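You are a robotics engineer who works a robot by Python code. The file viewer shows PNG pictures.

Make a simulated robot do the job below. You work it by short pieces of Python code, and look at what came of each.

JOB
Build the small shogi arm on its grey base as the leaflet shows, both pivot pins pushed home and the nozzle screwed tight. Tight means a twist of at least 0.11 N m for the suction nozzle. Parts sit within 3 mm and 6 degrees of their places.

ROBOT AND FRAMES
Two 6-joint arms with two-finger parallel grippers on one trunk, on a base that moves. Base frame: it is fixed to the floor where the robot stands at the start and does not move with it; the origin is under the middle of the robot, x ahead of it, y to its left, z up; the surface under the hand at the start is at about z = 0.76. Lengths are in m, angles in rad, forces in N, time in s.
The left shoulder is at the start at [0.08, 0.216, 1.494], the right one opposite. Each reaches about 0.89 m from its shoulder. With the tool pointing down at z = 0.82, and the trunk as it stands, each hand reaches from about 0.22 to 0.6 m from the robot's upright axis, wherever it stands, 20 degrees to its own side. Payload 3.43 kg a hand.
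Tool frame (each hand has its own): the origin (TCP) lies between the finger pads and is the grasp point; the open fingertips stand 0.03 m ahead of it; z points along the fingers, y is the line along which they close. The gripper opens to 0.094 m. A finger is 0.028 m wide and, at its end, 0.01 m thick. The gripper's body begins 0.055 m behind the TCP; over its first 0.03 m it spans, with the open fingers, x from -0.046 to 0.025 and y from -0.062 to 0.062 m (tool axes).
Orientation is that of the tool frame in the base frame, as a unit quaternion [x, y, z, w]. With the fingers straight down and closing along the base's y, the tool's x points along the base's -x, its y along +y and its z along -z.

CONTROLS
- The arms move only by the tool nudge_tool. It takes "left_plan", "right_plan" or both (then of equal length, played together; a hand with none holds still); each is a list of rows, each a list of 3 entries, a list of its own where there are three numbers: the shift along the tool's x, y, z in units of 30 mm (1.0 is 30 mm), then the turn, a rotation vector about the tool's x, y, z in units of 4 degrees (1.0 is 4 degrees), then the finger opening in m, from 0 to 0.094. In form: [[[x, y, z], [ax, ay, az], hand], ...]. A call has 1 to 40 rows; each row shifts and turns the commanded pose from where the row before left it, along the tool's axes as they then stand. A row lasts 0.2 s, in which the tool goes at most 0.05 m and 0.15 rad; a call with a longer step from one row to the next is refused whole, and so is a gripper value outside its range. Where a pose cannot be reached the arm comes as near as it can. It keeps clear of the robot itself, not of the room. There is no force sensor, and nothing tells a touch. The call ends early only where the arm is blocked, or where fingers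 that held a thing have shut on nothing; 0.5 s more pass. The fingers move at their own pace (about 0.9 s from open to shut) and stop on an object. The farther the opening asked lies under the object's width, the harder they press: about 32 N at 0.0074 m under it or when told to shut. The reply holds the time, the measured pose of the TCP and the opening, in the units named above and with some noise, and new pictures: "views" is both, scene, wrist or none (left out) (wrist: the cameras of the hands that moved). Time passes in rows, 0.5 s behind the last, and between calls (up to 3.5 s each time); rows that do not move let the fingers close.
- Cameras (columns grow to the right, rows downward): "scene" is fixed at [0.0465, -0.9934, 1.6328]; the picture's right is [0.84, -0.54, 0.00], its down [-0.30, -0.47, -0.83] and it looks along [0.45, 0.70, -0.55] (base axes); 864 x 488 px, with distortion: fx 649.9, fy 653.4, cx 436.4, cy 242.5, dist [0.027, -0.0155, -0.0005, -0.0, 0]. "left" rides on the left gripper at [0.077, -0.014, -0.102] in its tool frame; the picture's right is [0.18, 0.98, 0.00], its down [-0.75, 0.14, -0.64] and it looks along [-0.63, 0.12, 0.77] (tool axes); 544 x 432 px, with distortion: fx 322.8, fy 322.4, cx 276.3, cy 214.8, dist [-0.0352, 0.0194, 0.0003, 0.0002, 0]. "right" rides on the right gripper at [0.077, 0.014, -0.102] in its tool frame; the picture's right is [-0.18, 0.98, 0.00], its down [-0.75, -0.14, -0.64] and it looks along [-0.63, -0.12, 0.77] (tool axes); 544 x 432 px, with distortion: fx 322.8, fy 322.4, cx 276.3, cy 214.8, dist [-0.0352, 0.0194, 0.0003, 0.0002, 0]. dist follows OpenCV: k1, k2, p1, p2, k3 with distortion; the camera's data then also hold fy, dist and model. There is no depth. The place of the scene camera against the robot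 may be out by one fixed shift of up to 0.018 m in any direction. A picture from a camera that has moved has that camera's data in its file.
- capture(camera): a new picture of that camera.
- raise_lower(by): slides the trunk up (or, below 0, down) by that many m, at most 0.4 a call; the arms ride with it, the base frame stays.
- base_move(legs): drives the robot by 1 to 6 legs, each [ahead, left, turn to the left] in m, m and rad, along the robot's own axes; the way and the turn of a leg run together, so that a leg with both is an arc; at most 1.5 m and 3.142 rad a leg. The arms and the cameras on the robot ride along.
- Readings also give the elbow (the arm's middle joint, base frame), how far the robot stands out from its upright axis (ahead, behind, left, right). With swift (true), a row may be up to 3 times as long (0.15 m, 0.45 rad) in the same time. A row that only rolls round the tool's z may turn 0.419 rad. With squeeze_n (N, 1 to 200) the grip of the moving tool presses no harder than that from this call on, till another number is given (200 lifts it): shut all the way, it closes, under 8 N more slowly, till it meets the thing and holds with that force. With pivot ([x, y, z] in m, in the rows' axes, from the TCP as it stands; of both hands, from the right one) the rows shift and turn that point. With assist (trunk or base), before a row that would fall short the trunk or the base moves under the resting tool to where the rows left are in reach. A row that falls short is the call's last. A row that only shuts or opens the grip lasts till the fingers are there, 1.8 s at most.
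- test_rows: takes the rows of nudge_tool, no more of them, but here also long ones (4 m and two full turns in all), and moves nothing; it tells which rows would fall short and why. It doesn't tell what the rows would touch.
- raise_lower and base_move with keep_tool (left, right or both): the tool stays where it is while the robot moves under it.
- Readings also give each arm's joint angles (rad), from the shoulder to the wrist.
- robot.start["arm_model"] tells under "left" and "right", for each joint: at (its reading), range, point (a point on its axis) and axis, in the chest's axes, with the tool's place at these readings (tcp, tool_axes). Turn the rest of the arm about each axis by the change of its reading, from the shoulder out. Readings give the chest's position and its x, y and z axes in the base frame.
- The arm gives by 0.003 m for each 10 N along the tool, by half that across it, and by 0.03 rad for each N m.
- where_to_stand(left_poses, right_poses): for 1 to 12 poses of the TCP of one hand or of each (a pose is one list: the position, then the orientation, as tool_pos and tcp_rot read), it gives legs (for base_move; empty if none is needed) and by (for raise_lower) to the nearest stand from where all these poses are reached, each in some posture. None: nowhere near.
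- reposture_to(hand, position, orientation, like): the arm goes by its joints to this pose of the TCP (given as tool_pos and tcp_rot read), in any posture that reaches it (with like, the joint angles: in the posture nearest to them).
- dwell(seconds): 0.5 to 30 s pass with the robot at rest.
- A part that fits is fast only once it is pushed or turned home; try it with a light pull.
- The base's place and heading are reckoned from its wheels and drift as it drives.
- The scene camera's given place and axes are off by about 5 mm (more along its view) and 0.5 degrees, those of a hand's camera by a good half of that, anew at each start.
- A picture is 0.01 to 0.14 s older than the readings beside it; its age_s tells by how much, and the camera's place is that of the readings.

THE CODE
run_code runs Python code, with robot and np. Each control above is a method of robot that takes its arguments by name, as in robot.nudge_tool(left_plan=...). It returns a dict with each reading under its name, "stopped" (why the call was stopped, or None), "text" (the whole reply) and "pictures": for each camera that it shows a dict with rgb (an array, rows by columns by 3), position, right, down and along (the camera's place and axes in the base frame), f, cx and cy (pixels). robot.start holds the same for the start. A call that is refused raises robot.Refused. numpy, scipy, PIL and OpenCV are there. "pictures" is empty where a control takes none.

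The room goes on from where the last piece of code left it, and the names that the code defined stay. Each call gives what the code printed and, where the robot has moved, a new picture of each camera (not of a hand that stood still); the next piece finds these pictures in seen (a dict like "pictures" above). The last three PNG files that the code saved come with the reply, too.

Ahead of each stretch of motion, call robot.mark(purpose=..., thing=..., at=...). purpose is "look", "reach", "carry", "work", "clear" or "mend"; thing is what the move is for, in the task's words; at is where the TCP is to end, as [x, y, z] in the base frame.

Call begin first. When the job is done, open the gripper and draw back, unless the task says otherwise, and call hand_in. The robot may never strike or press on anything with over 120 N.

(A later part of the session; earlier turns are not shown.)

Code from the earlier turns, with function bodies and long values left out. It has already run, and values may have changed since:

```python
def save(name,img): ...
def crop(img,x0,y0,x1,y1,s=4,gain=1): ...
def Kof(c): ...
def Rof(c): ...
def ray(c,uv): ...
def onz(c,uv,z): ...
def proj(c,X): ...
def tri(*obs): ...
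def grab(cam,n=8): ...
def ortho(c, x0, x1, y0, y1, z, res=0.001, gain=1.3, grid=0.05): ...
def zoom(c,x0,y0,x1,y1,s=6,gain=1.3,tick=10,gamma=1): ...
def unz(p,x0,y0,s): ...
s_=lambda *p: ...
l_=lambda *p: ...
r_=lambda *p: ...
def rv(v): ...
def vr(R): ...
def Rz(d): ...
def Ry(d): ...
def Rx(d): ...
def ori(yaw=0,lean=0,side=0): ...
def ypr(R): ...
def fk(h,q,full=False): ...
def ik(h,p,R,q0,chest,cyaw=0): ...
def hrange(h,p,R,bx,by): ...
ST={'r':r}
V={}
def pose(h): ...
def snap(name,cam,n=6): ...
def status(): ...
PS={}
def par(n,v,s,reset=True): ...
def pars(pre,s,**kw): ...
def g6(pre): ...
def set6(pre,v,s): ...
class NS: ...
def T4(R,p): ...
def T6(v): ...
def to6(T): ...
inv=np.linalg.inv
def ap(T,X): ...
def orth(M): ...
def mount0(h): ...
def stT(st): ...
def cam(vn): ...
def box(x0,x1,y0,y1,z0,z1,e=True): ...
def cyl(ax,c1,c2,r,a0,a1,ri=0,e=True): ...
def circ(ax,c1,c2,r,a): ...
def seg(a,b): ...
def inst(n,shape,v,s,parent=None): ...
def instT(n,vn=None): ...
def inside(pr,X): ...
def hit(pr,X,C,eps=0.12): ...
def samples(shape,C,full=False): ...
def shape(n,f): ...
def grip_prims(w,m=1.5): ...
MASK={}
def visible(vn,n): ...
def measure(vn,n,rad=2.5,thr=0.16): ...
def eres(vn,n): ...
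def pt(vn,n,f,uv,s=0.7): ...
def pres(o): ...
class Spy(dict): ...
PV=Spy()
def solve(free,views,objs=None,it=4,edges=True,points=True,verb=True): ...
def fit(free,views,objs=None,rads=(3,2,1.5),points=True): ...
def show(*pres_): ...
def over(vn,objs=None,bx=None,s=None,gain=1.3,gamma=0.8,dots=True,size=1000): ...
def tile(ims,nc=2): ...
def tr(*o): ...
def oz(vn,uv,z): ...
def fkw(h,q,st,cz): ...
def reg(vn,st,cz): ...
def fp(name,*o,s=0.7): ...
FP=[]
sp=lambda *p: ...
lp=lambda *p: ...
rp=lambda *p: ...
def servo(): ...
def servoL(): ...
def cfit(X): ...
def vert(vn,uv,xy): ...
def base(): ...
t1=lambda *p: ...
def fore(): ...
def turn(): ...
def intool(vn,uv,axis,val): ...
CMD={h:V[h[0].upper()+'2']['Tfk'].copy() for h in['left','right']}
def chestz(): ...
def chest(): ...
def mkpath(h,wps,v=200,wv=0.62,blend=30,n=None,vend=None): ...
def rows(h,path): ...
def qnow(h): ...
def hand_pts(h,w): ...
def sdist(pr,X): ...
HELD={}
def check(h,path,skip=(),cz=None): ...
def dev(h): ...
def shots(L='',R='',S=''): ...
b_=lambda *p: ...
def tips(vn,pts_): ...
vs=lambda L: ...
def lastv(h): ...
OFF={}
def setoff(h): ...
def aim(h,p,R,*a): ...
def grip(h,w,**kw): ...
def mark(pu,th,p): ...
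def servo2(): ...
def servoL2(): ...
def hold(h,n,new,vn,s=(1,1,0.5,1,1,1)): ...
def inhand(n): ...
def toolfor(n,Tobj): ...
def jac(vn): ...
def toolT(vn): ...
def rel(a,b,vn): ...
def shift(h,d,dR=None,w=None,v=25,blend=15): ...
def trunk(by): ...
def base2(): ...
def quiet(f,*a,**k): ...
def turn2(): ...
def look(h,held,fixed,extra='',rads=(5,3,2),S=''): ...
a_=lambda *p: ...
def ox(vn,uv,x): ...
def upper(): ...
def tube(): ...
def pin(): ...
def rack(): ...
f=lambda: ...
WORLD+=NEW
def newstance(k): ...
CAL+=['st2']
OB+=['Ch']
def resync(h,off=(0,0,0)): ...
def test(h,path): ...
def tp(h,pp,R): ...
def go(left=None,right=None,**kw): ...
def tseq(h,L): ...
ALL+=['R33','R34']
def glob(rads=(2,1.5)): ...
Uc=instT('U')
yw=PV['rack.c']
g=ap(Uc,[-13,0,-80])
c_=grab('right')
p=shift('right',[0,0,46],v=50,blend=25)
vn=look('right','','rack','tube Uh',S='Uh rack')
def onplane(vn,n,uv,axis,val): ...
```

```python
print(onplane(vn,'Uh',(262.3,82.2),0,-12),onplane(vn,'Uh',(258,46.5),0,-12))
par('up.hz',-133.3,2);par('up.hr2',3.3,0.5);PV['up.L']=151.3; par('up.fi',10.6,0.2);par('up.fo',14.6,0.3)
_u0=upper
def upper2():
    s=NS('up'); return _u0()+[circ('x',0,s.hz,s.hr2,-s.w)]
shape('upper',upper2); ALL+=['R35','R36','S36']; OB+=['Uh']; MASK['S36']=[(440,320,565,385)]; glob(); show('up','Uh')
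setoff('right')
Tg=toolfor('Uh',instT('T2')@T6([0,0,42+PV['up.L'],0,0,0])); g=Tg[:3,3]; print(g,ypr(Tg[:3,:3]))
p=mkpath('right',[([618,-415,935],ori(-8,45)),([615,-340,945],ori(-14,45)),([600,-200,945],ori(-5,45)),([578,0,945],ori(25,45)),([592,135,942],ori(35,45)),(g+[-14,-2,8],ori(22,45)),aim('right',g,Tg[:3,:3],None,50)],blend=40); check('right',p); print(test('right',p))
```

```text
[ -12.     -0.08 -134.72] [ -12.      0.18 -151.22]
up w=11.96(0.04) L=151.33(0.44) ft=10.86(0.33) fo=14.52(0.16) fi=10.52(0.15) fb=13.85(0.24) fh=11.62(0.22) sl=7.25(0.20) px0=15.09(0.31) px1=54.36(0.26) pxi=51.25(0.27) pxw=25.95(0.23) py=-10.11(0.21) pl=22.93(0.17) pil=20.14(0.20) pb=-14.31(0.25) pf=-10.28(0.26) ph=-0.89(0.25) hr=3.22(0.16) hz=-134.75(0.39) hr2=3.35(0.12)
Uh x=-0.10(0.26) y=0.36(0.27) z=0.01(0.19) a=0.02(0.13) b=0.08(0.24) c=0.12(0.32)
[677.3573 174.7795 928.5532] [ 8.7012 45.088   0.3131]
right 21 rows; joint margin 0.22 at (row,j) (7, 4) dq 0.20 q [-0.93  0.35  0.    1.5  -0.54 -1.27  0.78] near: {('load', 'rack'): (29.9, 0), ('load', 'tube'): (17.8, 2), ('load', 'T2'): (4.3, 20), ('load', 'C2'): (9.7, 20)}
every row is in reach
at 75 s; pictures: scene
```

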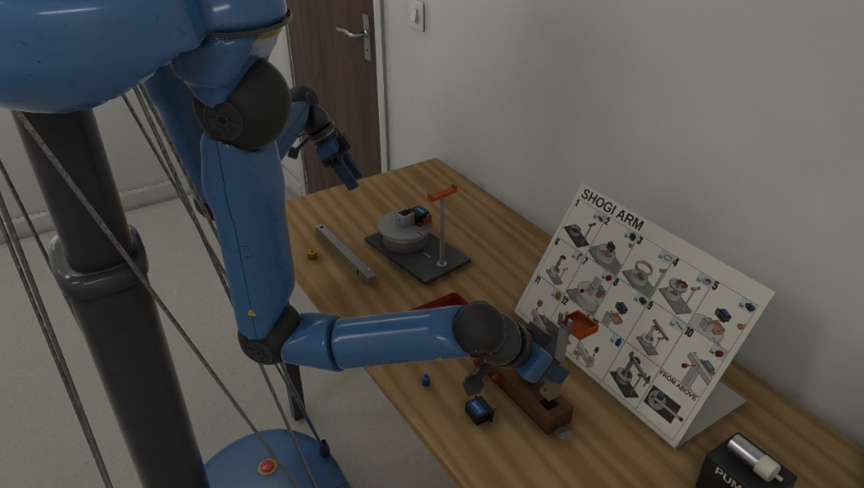

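```python
p=mkpath('right',[([618,-415,935],ori(-8,45)),([615,-340,945],ori(-14,45)),([600,-200,945],ori(-5,45)),([578,0,945],ori(25,45)),([592,135,942],ori(35,45)),(g+[-14,-2,9],ori(22,45)),aim('right',g+[0,0,2],Tg[:3,:3],None,50)],blend=40)
mark('carry','upper arm',p); go(right=p)
def look2(h,held,fixed,extra='',S=False,ref=None):
    o=' '.join([held,fixed,extra]); L,R,Sv=shots(o,o,o if S else ''); vv=[L,R]; vn=L if h=='left' else R
    for v in vv:
        for k in 'xyz': PS['v'+v+'.'+k]=0.8
    quiet(fit,vs(vv),vv,fixed.split(),rads=(6,4,2))
    if held: quiet(fit,[held],vv,[held],rads=(3,2))
    fit([held]+vs(vv),vv+([Sv] if S else []),held.split()+fixed.split(),rads=(2,1.5)); show(*vs(vv))
    print('tool',toolT(vn)[:3,3].round(1),'true-cmd',(toolT(vn)-CMD[h])[:3,3].round(1))
    if held: show(held); print('rel',ref or fixed.split()[0],rel(held,ref or fixed.split()[0],vn))
    return L,R,Sv
L,R,S_=look2('right','Uh','T2 base R2 C2',S=True)
def foot(vn): return ap(inv(instT('T2'))@instT('Uh',vn),[0,0,-PV['up.L']]).round(2)
print('foot',foot(R))
save('a.png',tile([over(R,bx=(180,0,340,130),s=5,gain=1.7),over(L,bx=(70,140,200,270),s=5,gain=1.7),over(S_,['Uh','T2'],size=700,gain=1.8)]))
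```

```text
t 79.8 right cmd [676.8 173.  929.7] [ 8.7 45.1  0.3] fk-cmd [-3.3  2.2 -0.7] [ 0.15 -0.07  0.26] rd-cmd [-1.8  1.6 -3. ] [0.17 0.04 0.45] w 0.0274 cz 1.3475
shots 37
L37/T2:224,0.14 L37/base:232,0.22 L37/R2:28,0.10 R37/T2:164,0.16 R37/base:54,0.40 R37/C2:96,0.65 L37/Uh:49,0.21 R37/Uh:82,0.21 S37/Uh:416,0.29 S37/T2:381,0.25 S37/base:509,0.25 S37/R2:40,0.14 S37/C2:180,0.39
vL37 x=0.95(0.24) y=0.04(0.21) z=-0.25(0.23) a=0.00(0.05) b=-0.00(0.06) c=0.04(0.05)
vR37 x=1.80(0.16) y=-0.18(0.10) z=-0.60(0.12) a=-0.09(0.05) b=-0.03(0.06) c=-0.03(0.06)
tool [675.8 175.3 928.7] true-cmd [-1.   2.3 -1. ]
Uh x=0.07(0.23) y=0.09(0.25) z=-0.27(0.13) a=0.15(0.12) b=0.00(0.12) c=0.47(0.34)
rel T2 [ -1.46   0.58 193.24   0.1   -0.21   0.55]
foot [-0.92  0.85 41.91]
at 80 s; pictures: scene, right, a.png
```

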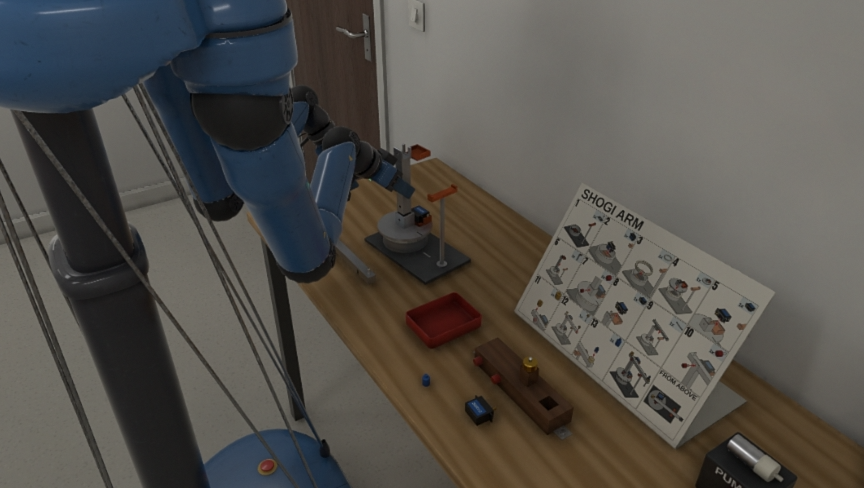

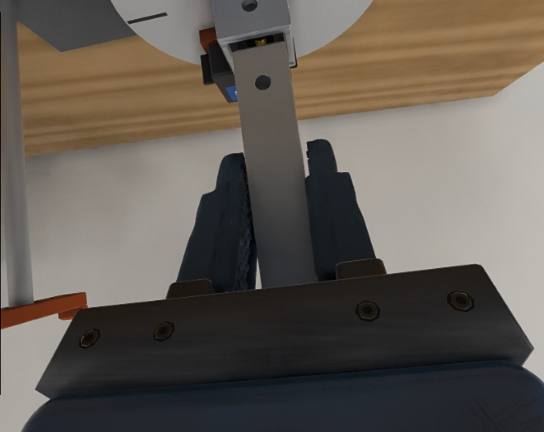

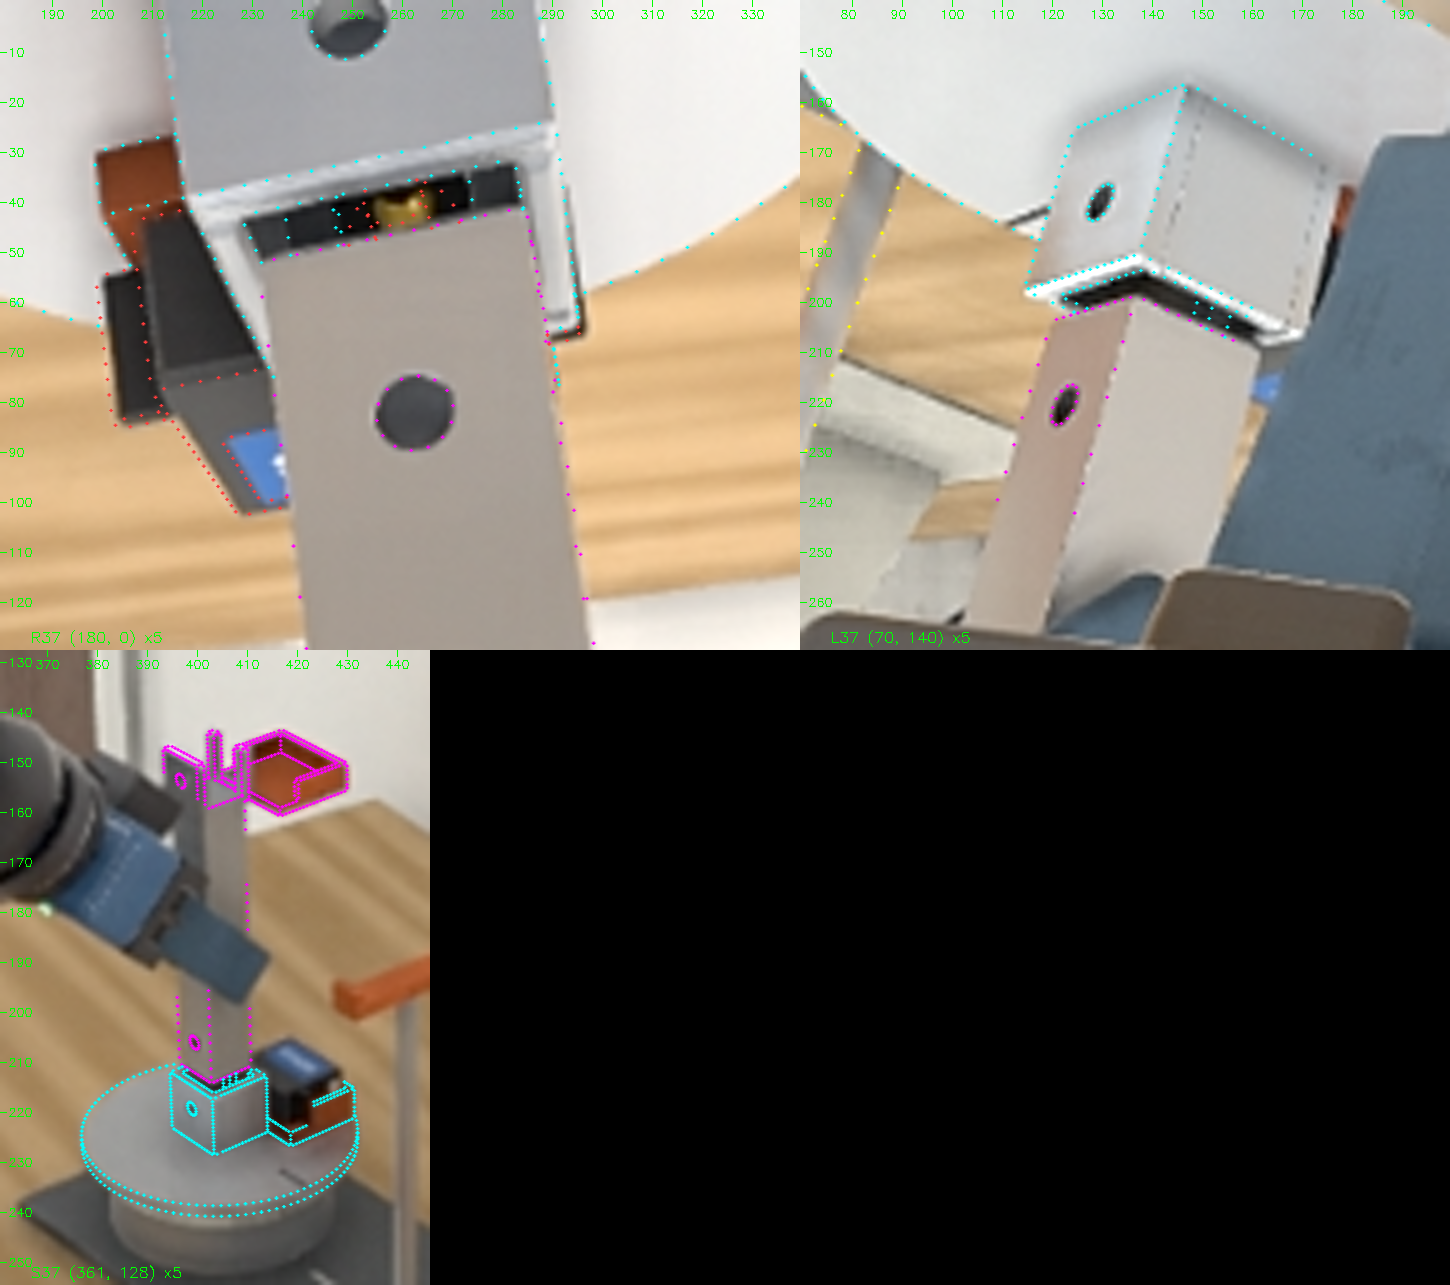

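```python
Tm=instT('T2')[:3,:3]; c=CMD['right'][:3,3].copy(); f0=foot(R); Rn=Rz(-0.4)@CMD['right'][:3,:3]
p=mkpath('right',[(c+Tm@([0,0.05,39]-f0),Rn),(c+Tm@([0,0.05,30]-f0),)],v=13,blend=15)
mark('carry','upper arm',p); go(right=p)
L,R,S_=look2('right','Uh','T2 base R2',S=True); print('foot',foot(R))
```

```text
t 81.3 right cmd [677.8 172.3 917.8] [ 8.3 45.1  0.3] fk-cmd [-4.3  1.4 -2.2] [ 0.09 -0.04  0.17] rd-cmd [-1.6  1.6 -4. ] [0.07 0.04 0.2 ] w 0.0274 cz 1.3475
shots 38
L38/T2:212,0.14 L38/base:232,0.24 L38/R2:28,0.12 R38/T2:224,0.23 R38/base:63,0.29 L38/Uh:32,0.24 R38/Uh:64,0.25 S38/Uh:395,0.27 S38/T2:462,0.28 S38/base:513,0.25 S38/R2:39,0.13
vL38 x=0.93(0.24) y=0.11(0.22) z=-0.16(0.24) a=0.00(0.06) b=-0.01(0.06) c=0.04(0.05)
vR38 x=2.16(0.16) y=0.36(0.09) z=0.40(0.12) a=-0.03(0.05) b=-0.04(0.05) c=-0.02(0.06)
tool [676.2 174.4 916.3] true-cmd [-1.6  2.  -1.4]
Uh x=-0.05(0.23) y=0.06(0.26) z=-0.18(0.14) a=0.16(0.13) b=-0.20(0.13) c=0.18(0.33)
rel T2 [ -1.28  -0.52 180.94   0.09  -0.39  -0.23]
foot [-0.25 -0.27 29.61]
at 81 s; pictures: scene, right
```

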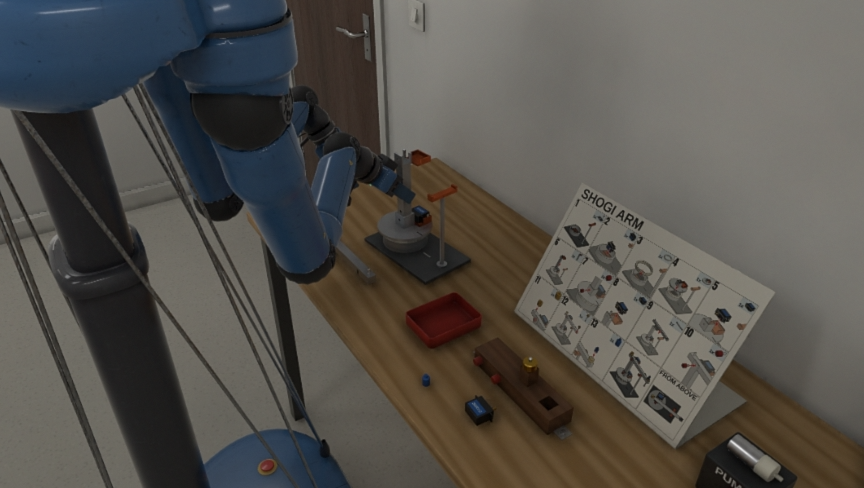

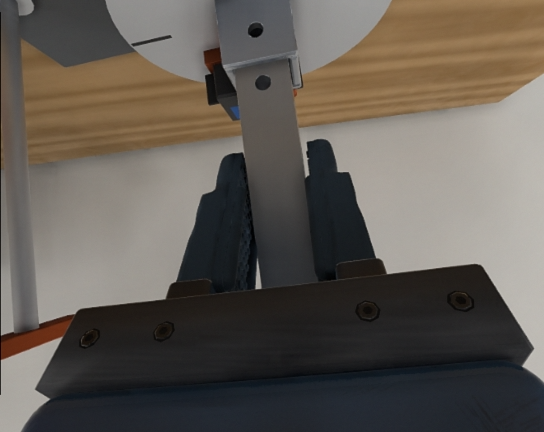

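```python
f0=foot(R); p=shift('right',Tm@([0.35,0.1,19]-f0),dR=rv(Tm@[0,np.radians(0.3),0]),v=20); go(right=p)
L,R,S_=look2('right','Uh','T2 base R2',S=True); f0=foot(R); print('foot',f0)
if f0[2]<20.5:
    p=shift('right',Tm@([0.1,0,2.5]-f0),v=18); mark('work','upper arm',p); go(right=p)
    L,R,S_=look2('right','Uh','T2 base R2',S=True); print('foot',foot(R))
save('a.png',tile([over(R,bx=(180,30,340,160),s=5,gain=1.7,dots=False),over(L,bx=(70,140,200,270),s=5,gain=1.7)]))
```

```text
t 82.6 right cmd [678.4 172.8 907.2] [ 8.3 44.8  0.3] fk-cmd [-4.3  1.3 -3. ] [-0.04 -0.23  0.07] rd-cmd [-0.9  2.7 -2.6] [ 0.   -0.12  0.15] w 0.0274 cz 1.3475
shots 39
L39/T2:210,0.13 L39/base:230,0.23 L39/R2:28,0.09 R39/T2:244,0.18 R39/base:75,0.25 L39/Uh:21,0.25 R39/Uh:41,0.28 S39/Uh:377,0.32 S39/T2:462,0.31 S39/base:512,0.24 S39/R2:39,0.11
vL39 x=0.87(0.25) y=-0.08(0.22) z=-0.14(0.24) a=0.00(0.06) b=-0.01(0.06) c=0.04(0.05)
vR39 x=2.04(0.15) y=0.73(0.08) z=0.88(0.10) a=0.01(0.04) b=-0.07(0.05) c=0.00(0.06)
tool [676.7 175.1 905.4] true-cmd [-1.7  2.3 -1.8]
Uh x=-0.07(0.23) y=-0.04(0.30) z=-0.17(0.15) a=0.23(0.16) b=-0.12(0.16) c=0.32(0.37)
rel T2 [ -0.64   0.18 169.97   0.05  -0.21  -0.16]
foot [-0.08  0.31 18.64]
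t 83.9 right cmd [678.6 172.5 891. ] [ 8.3 44.8  0.3] fk-cmd [-3.6  2.4  2.2] [ 0.09 -0.49  0.12] rd-cmd [-1.9  1.2  2.2] [ 0.14 -0.51  0.2 ] w 0.0274 cz 1.3475
shots 40
L40/T2:205,0.13 L40/base:230,0.22 L40/R2:27,0.08 R40/T2:261,0.22 R40/base:79,0.26 L40/Uh:10,0.15 R40/Uh:30,0.23 S40/Uh:373,0.28 S40/T2:462,0.33 S40/base:512,0.25 S40/R2:39,0.12
vL40 x=-0.24(0.25) y=-0.70(0.23) z=0.28(0.25) a=-0.02(0.05) b=0.01(0.06) c=-0.01(0.05)
vR40 x=0.84(0.14) y=-0.55(0.07) z=0.74(0.09) a=-0.03(0.04) b=-0.04(0.05) c=-0.03(0.05)
tool [676.5 174.7 894.3] true-cmd [-2.1  2.2  3.3]
Uh x=-0.04(0.23) y=0.09(0.32) z=-0.11(0.17) a=0.09(0.19) b=-0.12(0.19) c=0.02(0.40)
rel T2 [ -1.2   -0.09 159.03  -0.04  -0.46  -0.45]
foot [ 0.   -0.19  7.7 ]
at 84 s; pictures: scene, right, a.png
```

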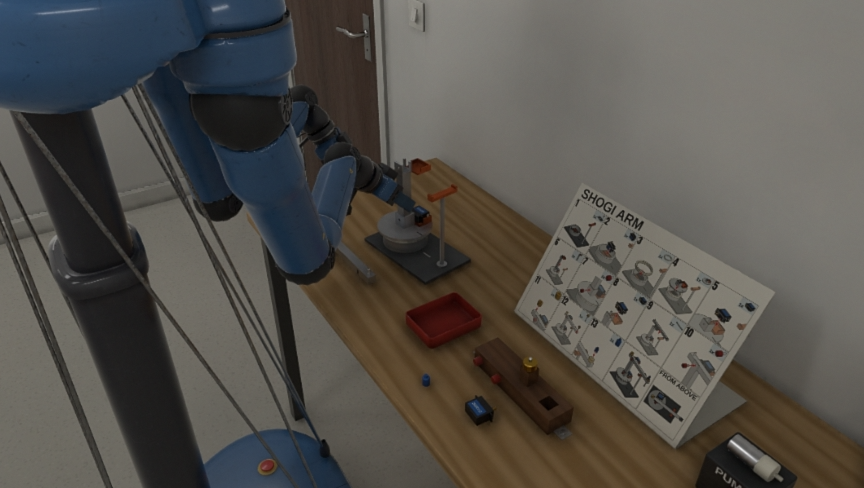

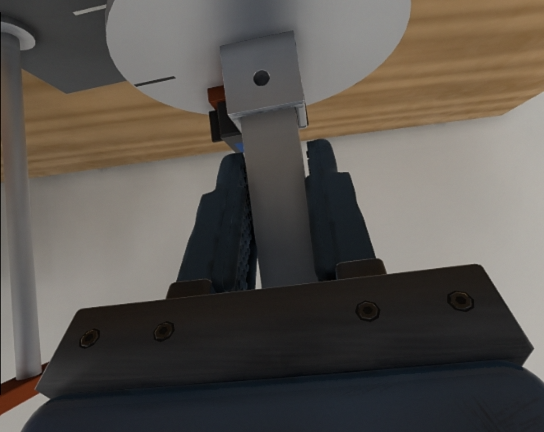

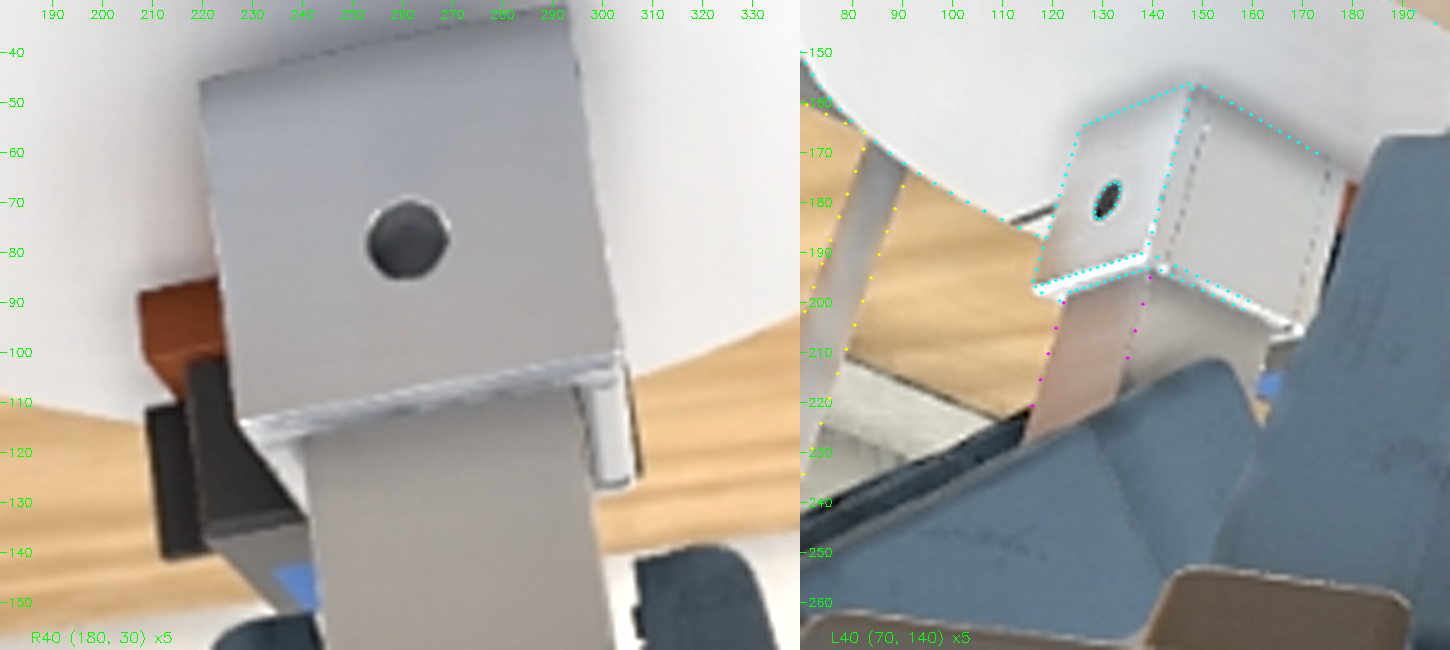

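```python
Ur=rel('Uh','T2',R); inst('U2','upper',[0,0,Ur[2],0,0,0],[2,2,1,1,1,1],'T2'); ALL+=['R37','L37','R39']
mark('clear','upper arm',CMD['right'][:3,3]+[0,0,3])
T=CMD['right'].copy();T[2,3]+=3.5; go(right=[(T,0.056)]*2); HELD.pop('right'); WORLD.append('U2')
def pinTool(Tp,lean,dx=0,dz=0,low=6):
    l=np.radians(lean); return Tp@T4(ori(0,lean),[-0.8-14*np.cos(l)-29*np.sin(l)+dx,0,-low+29*np.cos(l)-14*np.sin(l)+dz])
Tg=pinTool(instT('P1'),22,-10,16); print(Tg[:3,3]); OFF['right']=(np.array([-0.6,-1,0.5]),np.eye(3))
c=CMD['right'][:3,3].copy()
p=mkpath('right',[(c+Tm@[-22,0,10],ori(10,43),None,80),(c+Tm@[-48,-3,14],ori(20,38)),([580,120,900],ori(28,32)),([570,-20,885],ori(15,25),0.04),([560,-220,850],ori(3,22)),aim('right',Tg[:3,3],Tg[:3,:3],0.034,120)],blend=35); check('right',p); print(test('right',p))
```

```text
t 84.9 right cmd [678.6 172.5 894.5] [ 8.3 44.8  0.3] fk-cmd [-4.7  1.5 -1.9] [-0.03  0.23  0.12] rd-cmd [-2.4  2.2 -1.6] [-0.12  0.13  0.1 ] w 0.0567 cz 1.3475
[ 563.969  -264.6556  814.84  ]
right 18 rows; joint margin 0.40 at (row,j) (12, 4) dq 0.14 q [ 0.16 -0.31  0.    2.04  0.07 -1.35 -0.19] near: {('fing', 'T2'): (16.7, 0), ('fing', 'C2'): (28.0, 0), ('fing', 'U2'): (13.5, 0), ('body', 'U2'): (6.8, 0), ('fing', 'tray'): (29.1, 13), ('fing', 'rack'): (11.4, 17), ('fing', 'P1'): (10.7, 16), ('fing', 'table'): (20.8, 17), ('fing', 'P2'): (21.6, 17)}
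every row is in reach
at 85 s; pictures: scene, right
```

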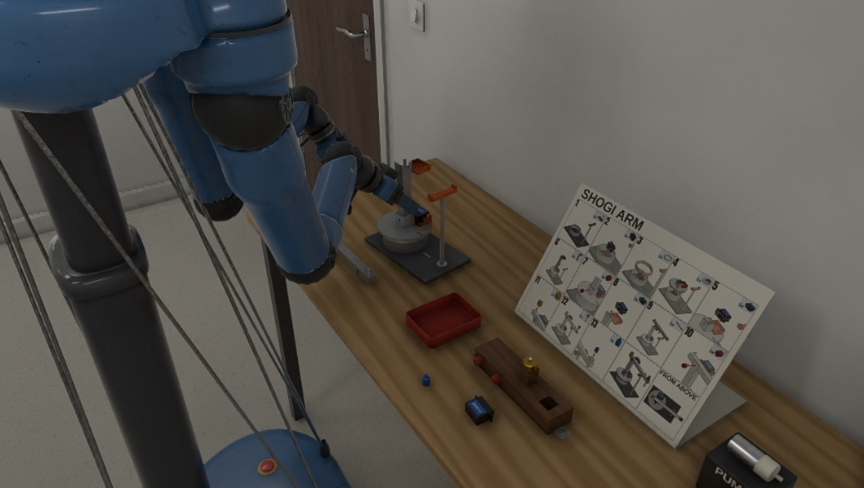

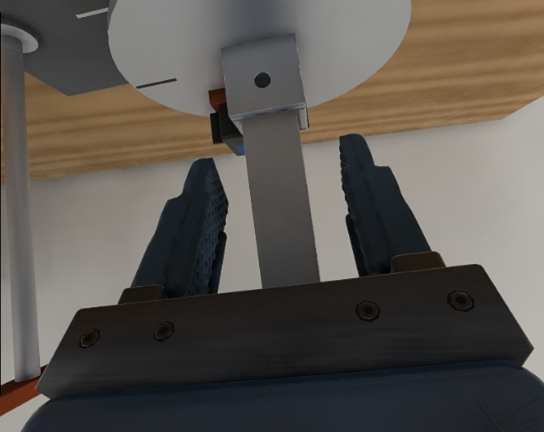

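```python
mark('reach','shoulder pivot pin',p); go(right=p)
vn=look('right','','rack P1 P2','tube',S='U2 T2 base R2 C2'); Sv='S'+vn[1:]; L='L'+vn[1:]; V[L]['objs']='U2 T2 base R2 C2'.split()
ALL+=[vn,Sv,L]; OB+=['U2']; glob(); show('U2','T2','P1','P2','pn','v'+L,'vL32')
print(to6(inv(instT('P1'))@toolT(vn)))
save('a.png',tile([over(vn,bx=(150,40,400,240),s=4,gain=1.7),over(Sv,size=800,gain=1.8)]))
```

```text
t 89.1 right cmd [ 563.4 -265.7  815.3] [ 1. 22.  0.] fk-cmd [-1.6  1.  -1.5] [-0.25  0.17  0.35] rd-cmd [ 0.4  2.  -2.1] [-0.13  0.21  0.3 ] w 0.0333 cz 1.3475
shots 41
R41/rack:121,0.13 R41/P1:49,0.28 R41/P2:26,0.39
vR41 x=-0.75(0.27) y=0.40(0.13) z=-0.46(0.19) a=0.07(0.05) b=0.01(0.07) c=-0.04(0.07)
tool [ 562.9 -264.1  814.1] true-cmd [-0.5  1.6 -1.2]
U2 x=-0.25(0.54) y=0.15(0.67) z=158.65(0.47) a=-0.28(0.43) b=-0.19(0.33) c=0.33(0.58)
T2 x=-0.18(0.10) y=0.37(0.14) z=52.32(0.15) a=-0.04(0.05) b=-0.00(0.07) c=0.03(0.09)
P1 x=-28.01(0.29) y=85.25(0.23) z=20.84(0.19)
P2 x=-28.20(0.21) y=30.03(0.16) z=21.18(0.20)
pn R=7.49(0.08) h=12.46(0.28) r=2.50(1.50) L=22.00(8.00)
vL41 x=0.08(0.33) y=-0.06(0.32) z=-0.10(0.30) a=0.01(0.06) b=-0.01(0.07) c=0.03(0.06)
vL32 x=-0.70(0.33) y=-0.25(0.31) z=-0.01(0.29) a=-0.02(0.06) b=0.03(0.07) c=-0.02(0.06)
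[-35.4837   0.974   31.1416 179.8606  21.8177 179.6771]
at 89 s; pictures: scene, right, a.png
```

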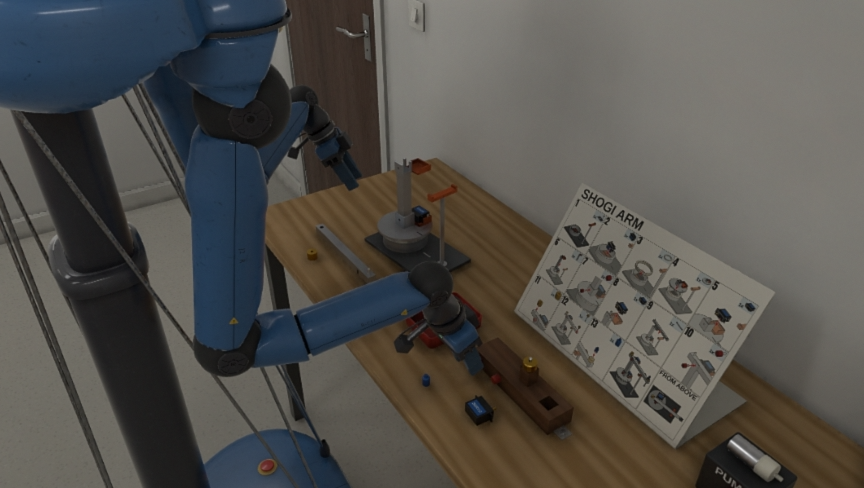

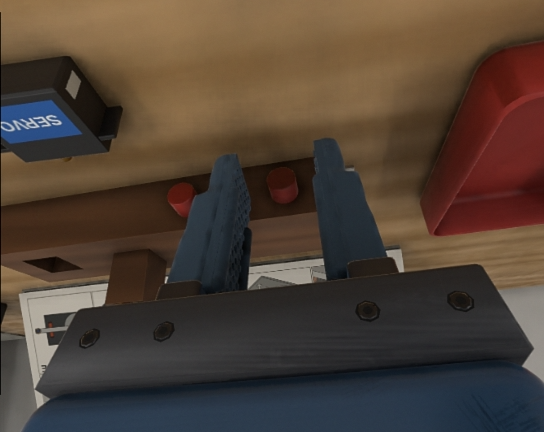

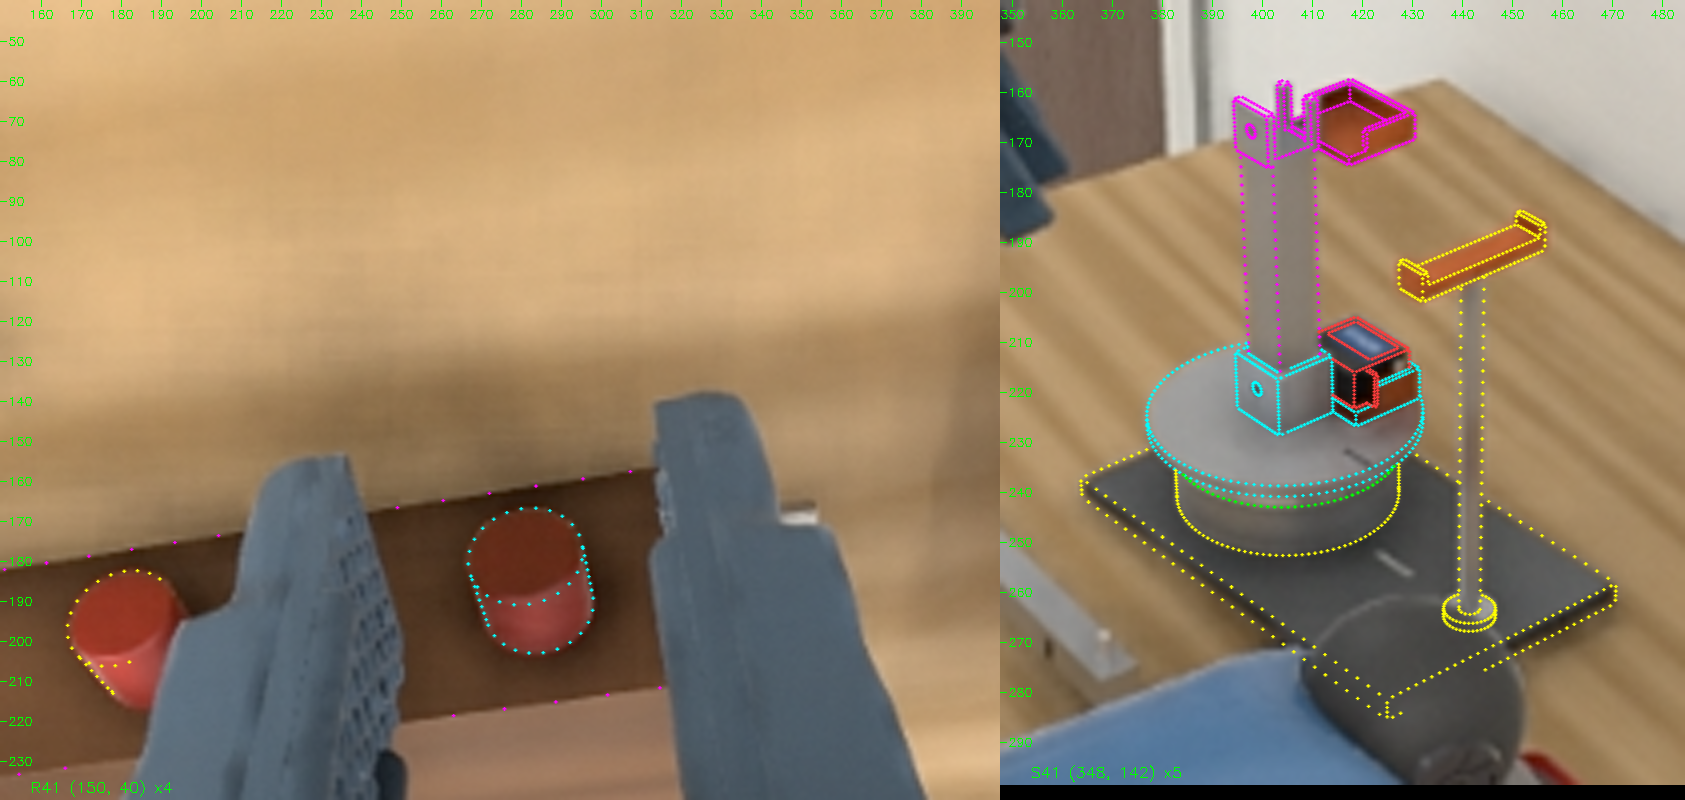

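```python
setoff('right'); Tg=pinTool(instT('P1'),22)
p=mkpath('right',[aim('right',Tg[:3,3],Tg[:3,:3],0.024)],v=35,blend=25); check('right',p)
mark('reach','shoulder pivot pin',p); go(right=p)
vn=look('right','','rack P1 P2','tube'); print(to6(inv(instT('P1'))@toolT(vn)),'want',to6(inv(instT('P1'))@Tg))
save('a.png',over(vn,bx=(210,120,340,230),s=7,gain=1.9))
```

```text
right 4 rows; joint margin 0.53 at (row,j) (0, 4) dq 0.03 q [ 0.16 -0.28  0.    1.97  0.07 -1.31 -0.18] near: {('fing', 'table'): (5.2, 3), ('fing', 'rack'): (0.5, 3), ('fing', 'P1'): (3.1, 3), ('fing', 'P2'): (21.5, 0)}
t 90.2 right cmd [ 574.2 -266.4  799.8] [ 0.7 22.2  0.3] fk-cmd [-1.2  1.2 -1.1] [-0.21  0.06  0.12] rd-cmd [ 0.6  1.6 -2.1] [-0.19  0.28  0.17] w 0.0257 cz 1.3475
shots 42
R42/rack:82,0.11 R42/P1:51,0.25 R42/P2:43,0.38
vR42 x=-0.71(0.26) y=0.53(0.11) z=-0.90(0.16) a=0.03(0.06) b=0.01(0.08) c=-0.02(0.07)
tool [ 574.3 -264.5  798.4] true-cmd [ 0.1  2.  -1.4]
[ -24.3281    0.5995   15.6999  179.9372   22.1077 -179.7701] want [ -24.6442    0.       15.6438  180.       22.     -180.    ]
at 90 s; pictures: scene, right, a.png
```

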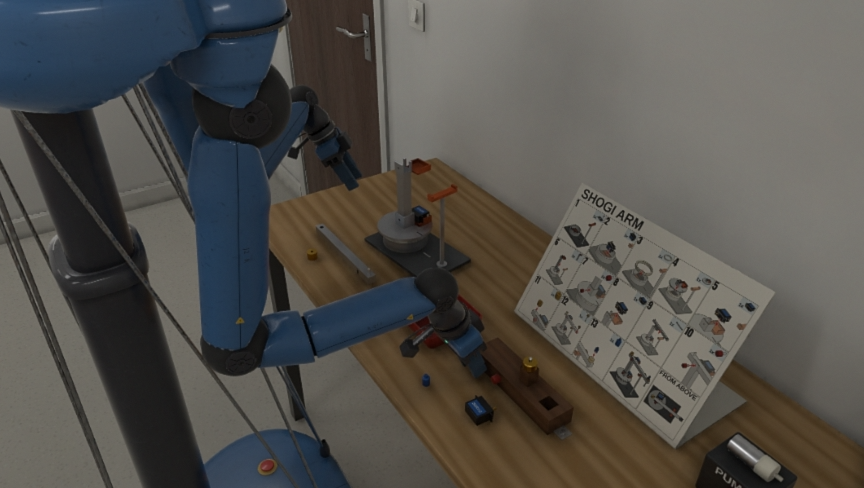

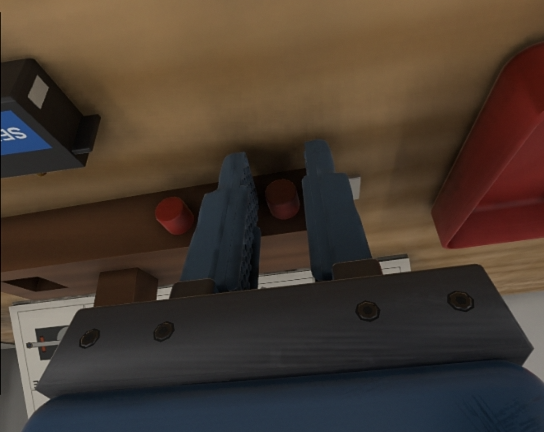

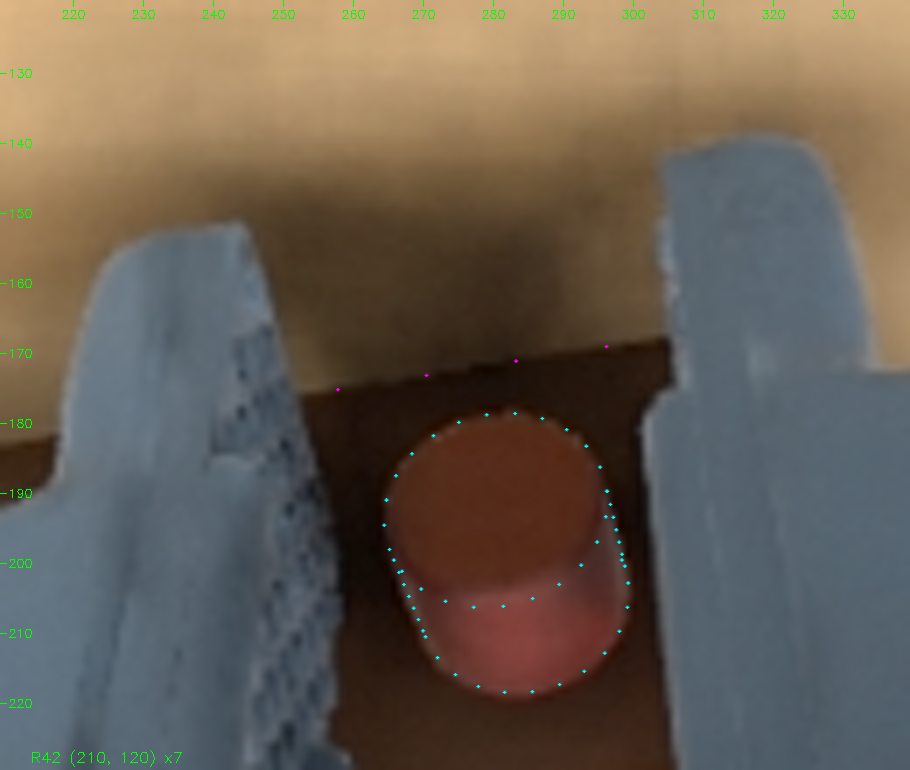

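```python
ALL+=[vn]; Km=instT('rack')[:3,:3]
T=CMD['right'].copy();T[:3,3]+=Km@[-0.2,-0.6,0]
go(right=[(T,0.021),(T,0.0)],squeeze_n=14)
vn=look('right','','rack P2','tube P1'); hold('right','P1','Ph',vn,(0.5,0.7,0.5,0,1,1)); V[vn]['objs'][-1]='Ph'; fit(['Ph'],[vn],['Ph']); show('Ph'); v1=vn
p=shift('right',Km@[-14,0,0],v=25,blend=20); mark('carry','shoulder pivot pin',[625,167,854]); go(right=p)
vn=look('right','Ph','rack P2','tube'); show('Ph')
save('a.png',tile([over(v,bx=(230,130,330,240),s=6,gain=2.2) for v in(v1,vn)]))
```

```text
t 91.7 right cmd [ 574.  -267.   799.8] [ 0.7 22.2  0.3] fk-cmd [-3.3  1.3 -1.7] [-0.06  0.24  0.14] rd-cmd [-0.1  1.7 -1.9] [-0.19  0.28  0.17] w 0.0136 cz 1.3475
shots 43
R43/rack:81,0.11 R43/P2:51,0.35
vR43 x=0.38(0.38) y=-0.33(0.23) z=0.42(0.24) a=-0.03(0.06) b=-0.01(0.08) c=0.01(0.07)
tool [ 573.2 -265.8  799.1] true-cmd [-0.9  1.2 -0.7]
R43/Ph:14,0.55
Ph x=0.11(0.43) y=-0.58(0.39) z=0.28(0.32) b=-0.06(0.92) c=0.14(0.97)
t 92.9 right cmd [ 560.  -267.3  799.8] [ 0.7 22.2  0.3] fk-cmd [-0.8  0.5 -0.7] [-0.14  0.1   0.08] rd-cmd [ 1.   0.9 -0.1] [-0.19  0.28  0.17] w 0.0135 cz 1.3475
shots 44
R44/rack:73,0.12 R44/P2:44,0.35 R44/Ph:14,0.33
vR44 x=-0.02(0.41) y=0.18(0.24) z=-0.79(0.25) a=0.01(0.06) b=0.02(0.08) c=0.01(0.07)
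tool [ 561.2 -266.4  798.9] true-cmd [ 1.2  0.9 -0.9]
in hand [ -17.92    0.24   24.38 -179.87  -21.97 -179.74]  rel rack [-39.69  84.36  21.21  -0.05  -0.1   -0.02]
Ph x=0.24(0.43) y=-0.53(0.34) z=0.47(0.31) b=0.03(0.94) c=0.04(0.96)
at 93 s; pictures: scene, right, a.png
```

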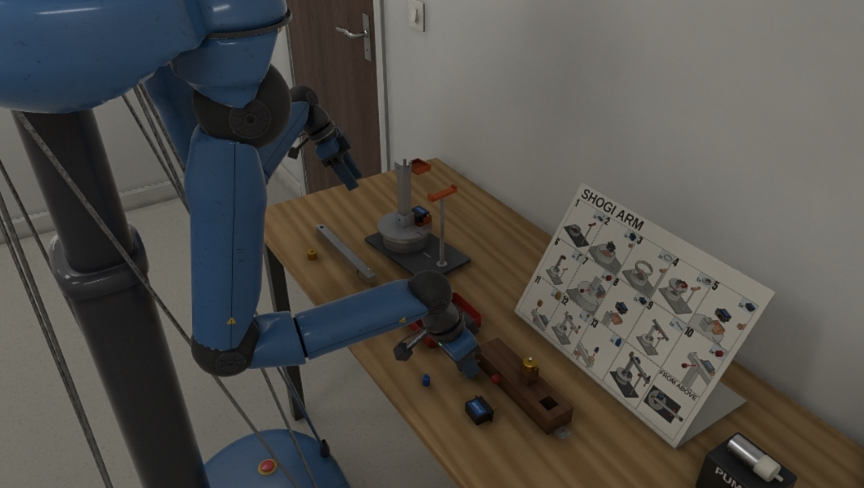

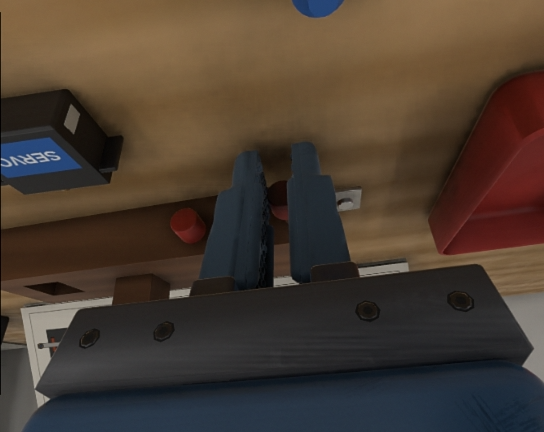

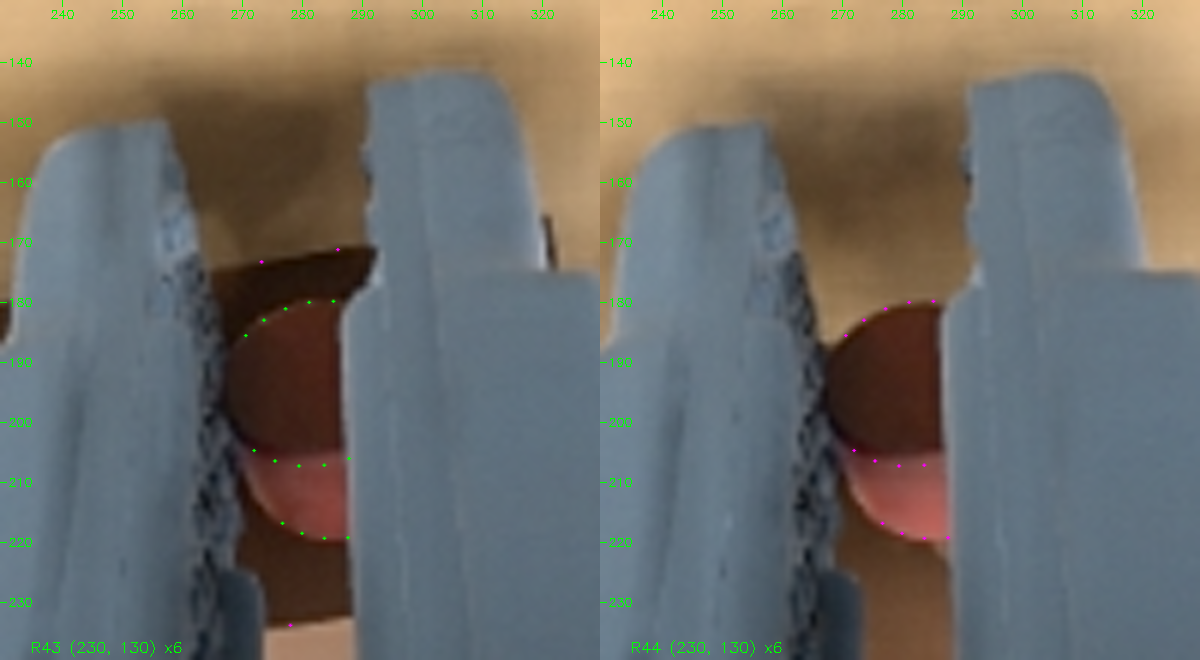

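```python
OFF['right']=(np.array([1.3,-2.2,1.5]),np.eye(3))
Tg=toolfor('Ph',instT('T2')@T6([-16.2-34,0,27,0,0,0])); g=Tg[:3,3]; print(g,ypr(Tg[:3,:3]))
c=CMD['right'][:3,3].copy()
p=mkpath('right',[(c+Km@[-26,0,0],None,None,45),([535,-255,850],None,None,150),([560,-30,880],ori(12,22)),([578,130,880],ori(16,22)),aim('right',g+[-10,-1,10],Tg[:3,:3]),aim('right',g,Tg[:3,:3],None,40)],blend=30); check('right',p)
mark('carry','shoulder pivot pin',p); go(right=p)
L,R,S_=look2('right','','T2 base R2','U2 Ph'); print(rel('Ph','T2',R))
save('a.png',tile([over(R,bx=(220,130,340,250),s=6,gain=1.9),over(L,bx=(60,130,170,230),s=8,gain=1.6)]))
```

```text
[614.6701 165.3464 857.1059] [ 8.0006 21.9681  0.087 ]
right 19 rows; joint margin 0.35 at (row,j) (6, 4) dq 0.16 q [-0.92  0.36  0.    1.42 -0.26 -1.49  0.75] near: {('fing', 'table'): (5.2, 0), ('fing', 'rack'): (17.7, 0), ('fing', 'P2'): (29.7, 0), ('load', 'table'): (14.5, 0), ('load', 'rack'): (-5.4, 0), ('fing', 'R2'): (19.5, 18), ('fing', 'T2'): (9.1, 18), ('load', 'R2'): (21.5, 18), ('load', 'T2'): (11.2, 18), ('load', 'U2'): (15.7, 18), ('load', 'base'): (29.6, 18)}
t 96.9 right cmd [616.  163.1 858.6] [ 8.  22.   0.1] fk-cmd [-4.2  1.5 -1.3] [-0.17 -0.1   0.41] rd-cmd [-2.1  2.1 -2.8] [-0.17 -0.02  0.28] w 0.0135 cz 1.3475
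shots 45
L45/T2:180,0.16 L45/base:217,0.21 L45/R2:28,0.05 R45/T2:112,0.11 R45/base:255,0.39 R45/R2:14,0.13
vL45 x=0.17(0.26) y=-0.11(0.24) z=-0.18(0.25) a=0.01(0.06) b=-0.00(0.06) c=0.03(0.05)
vR45 x=0.05(0.14) y=0.07(0.13) z=-0.26(0.15) a=-0.03(0.05) b=0.00(0.06) c=0.01(0.06)
tool [613.3 164.9 857.2] true-cmd [-2.7  1.7 -1.4]
[-51.62  -0.17  27.12  -0.3   -0.05   0.37]
at 97 s; pictures: scene, right, a.png
```

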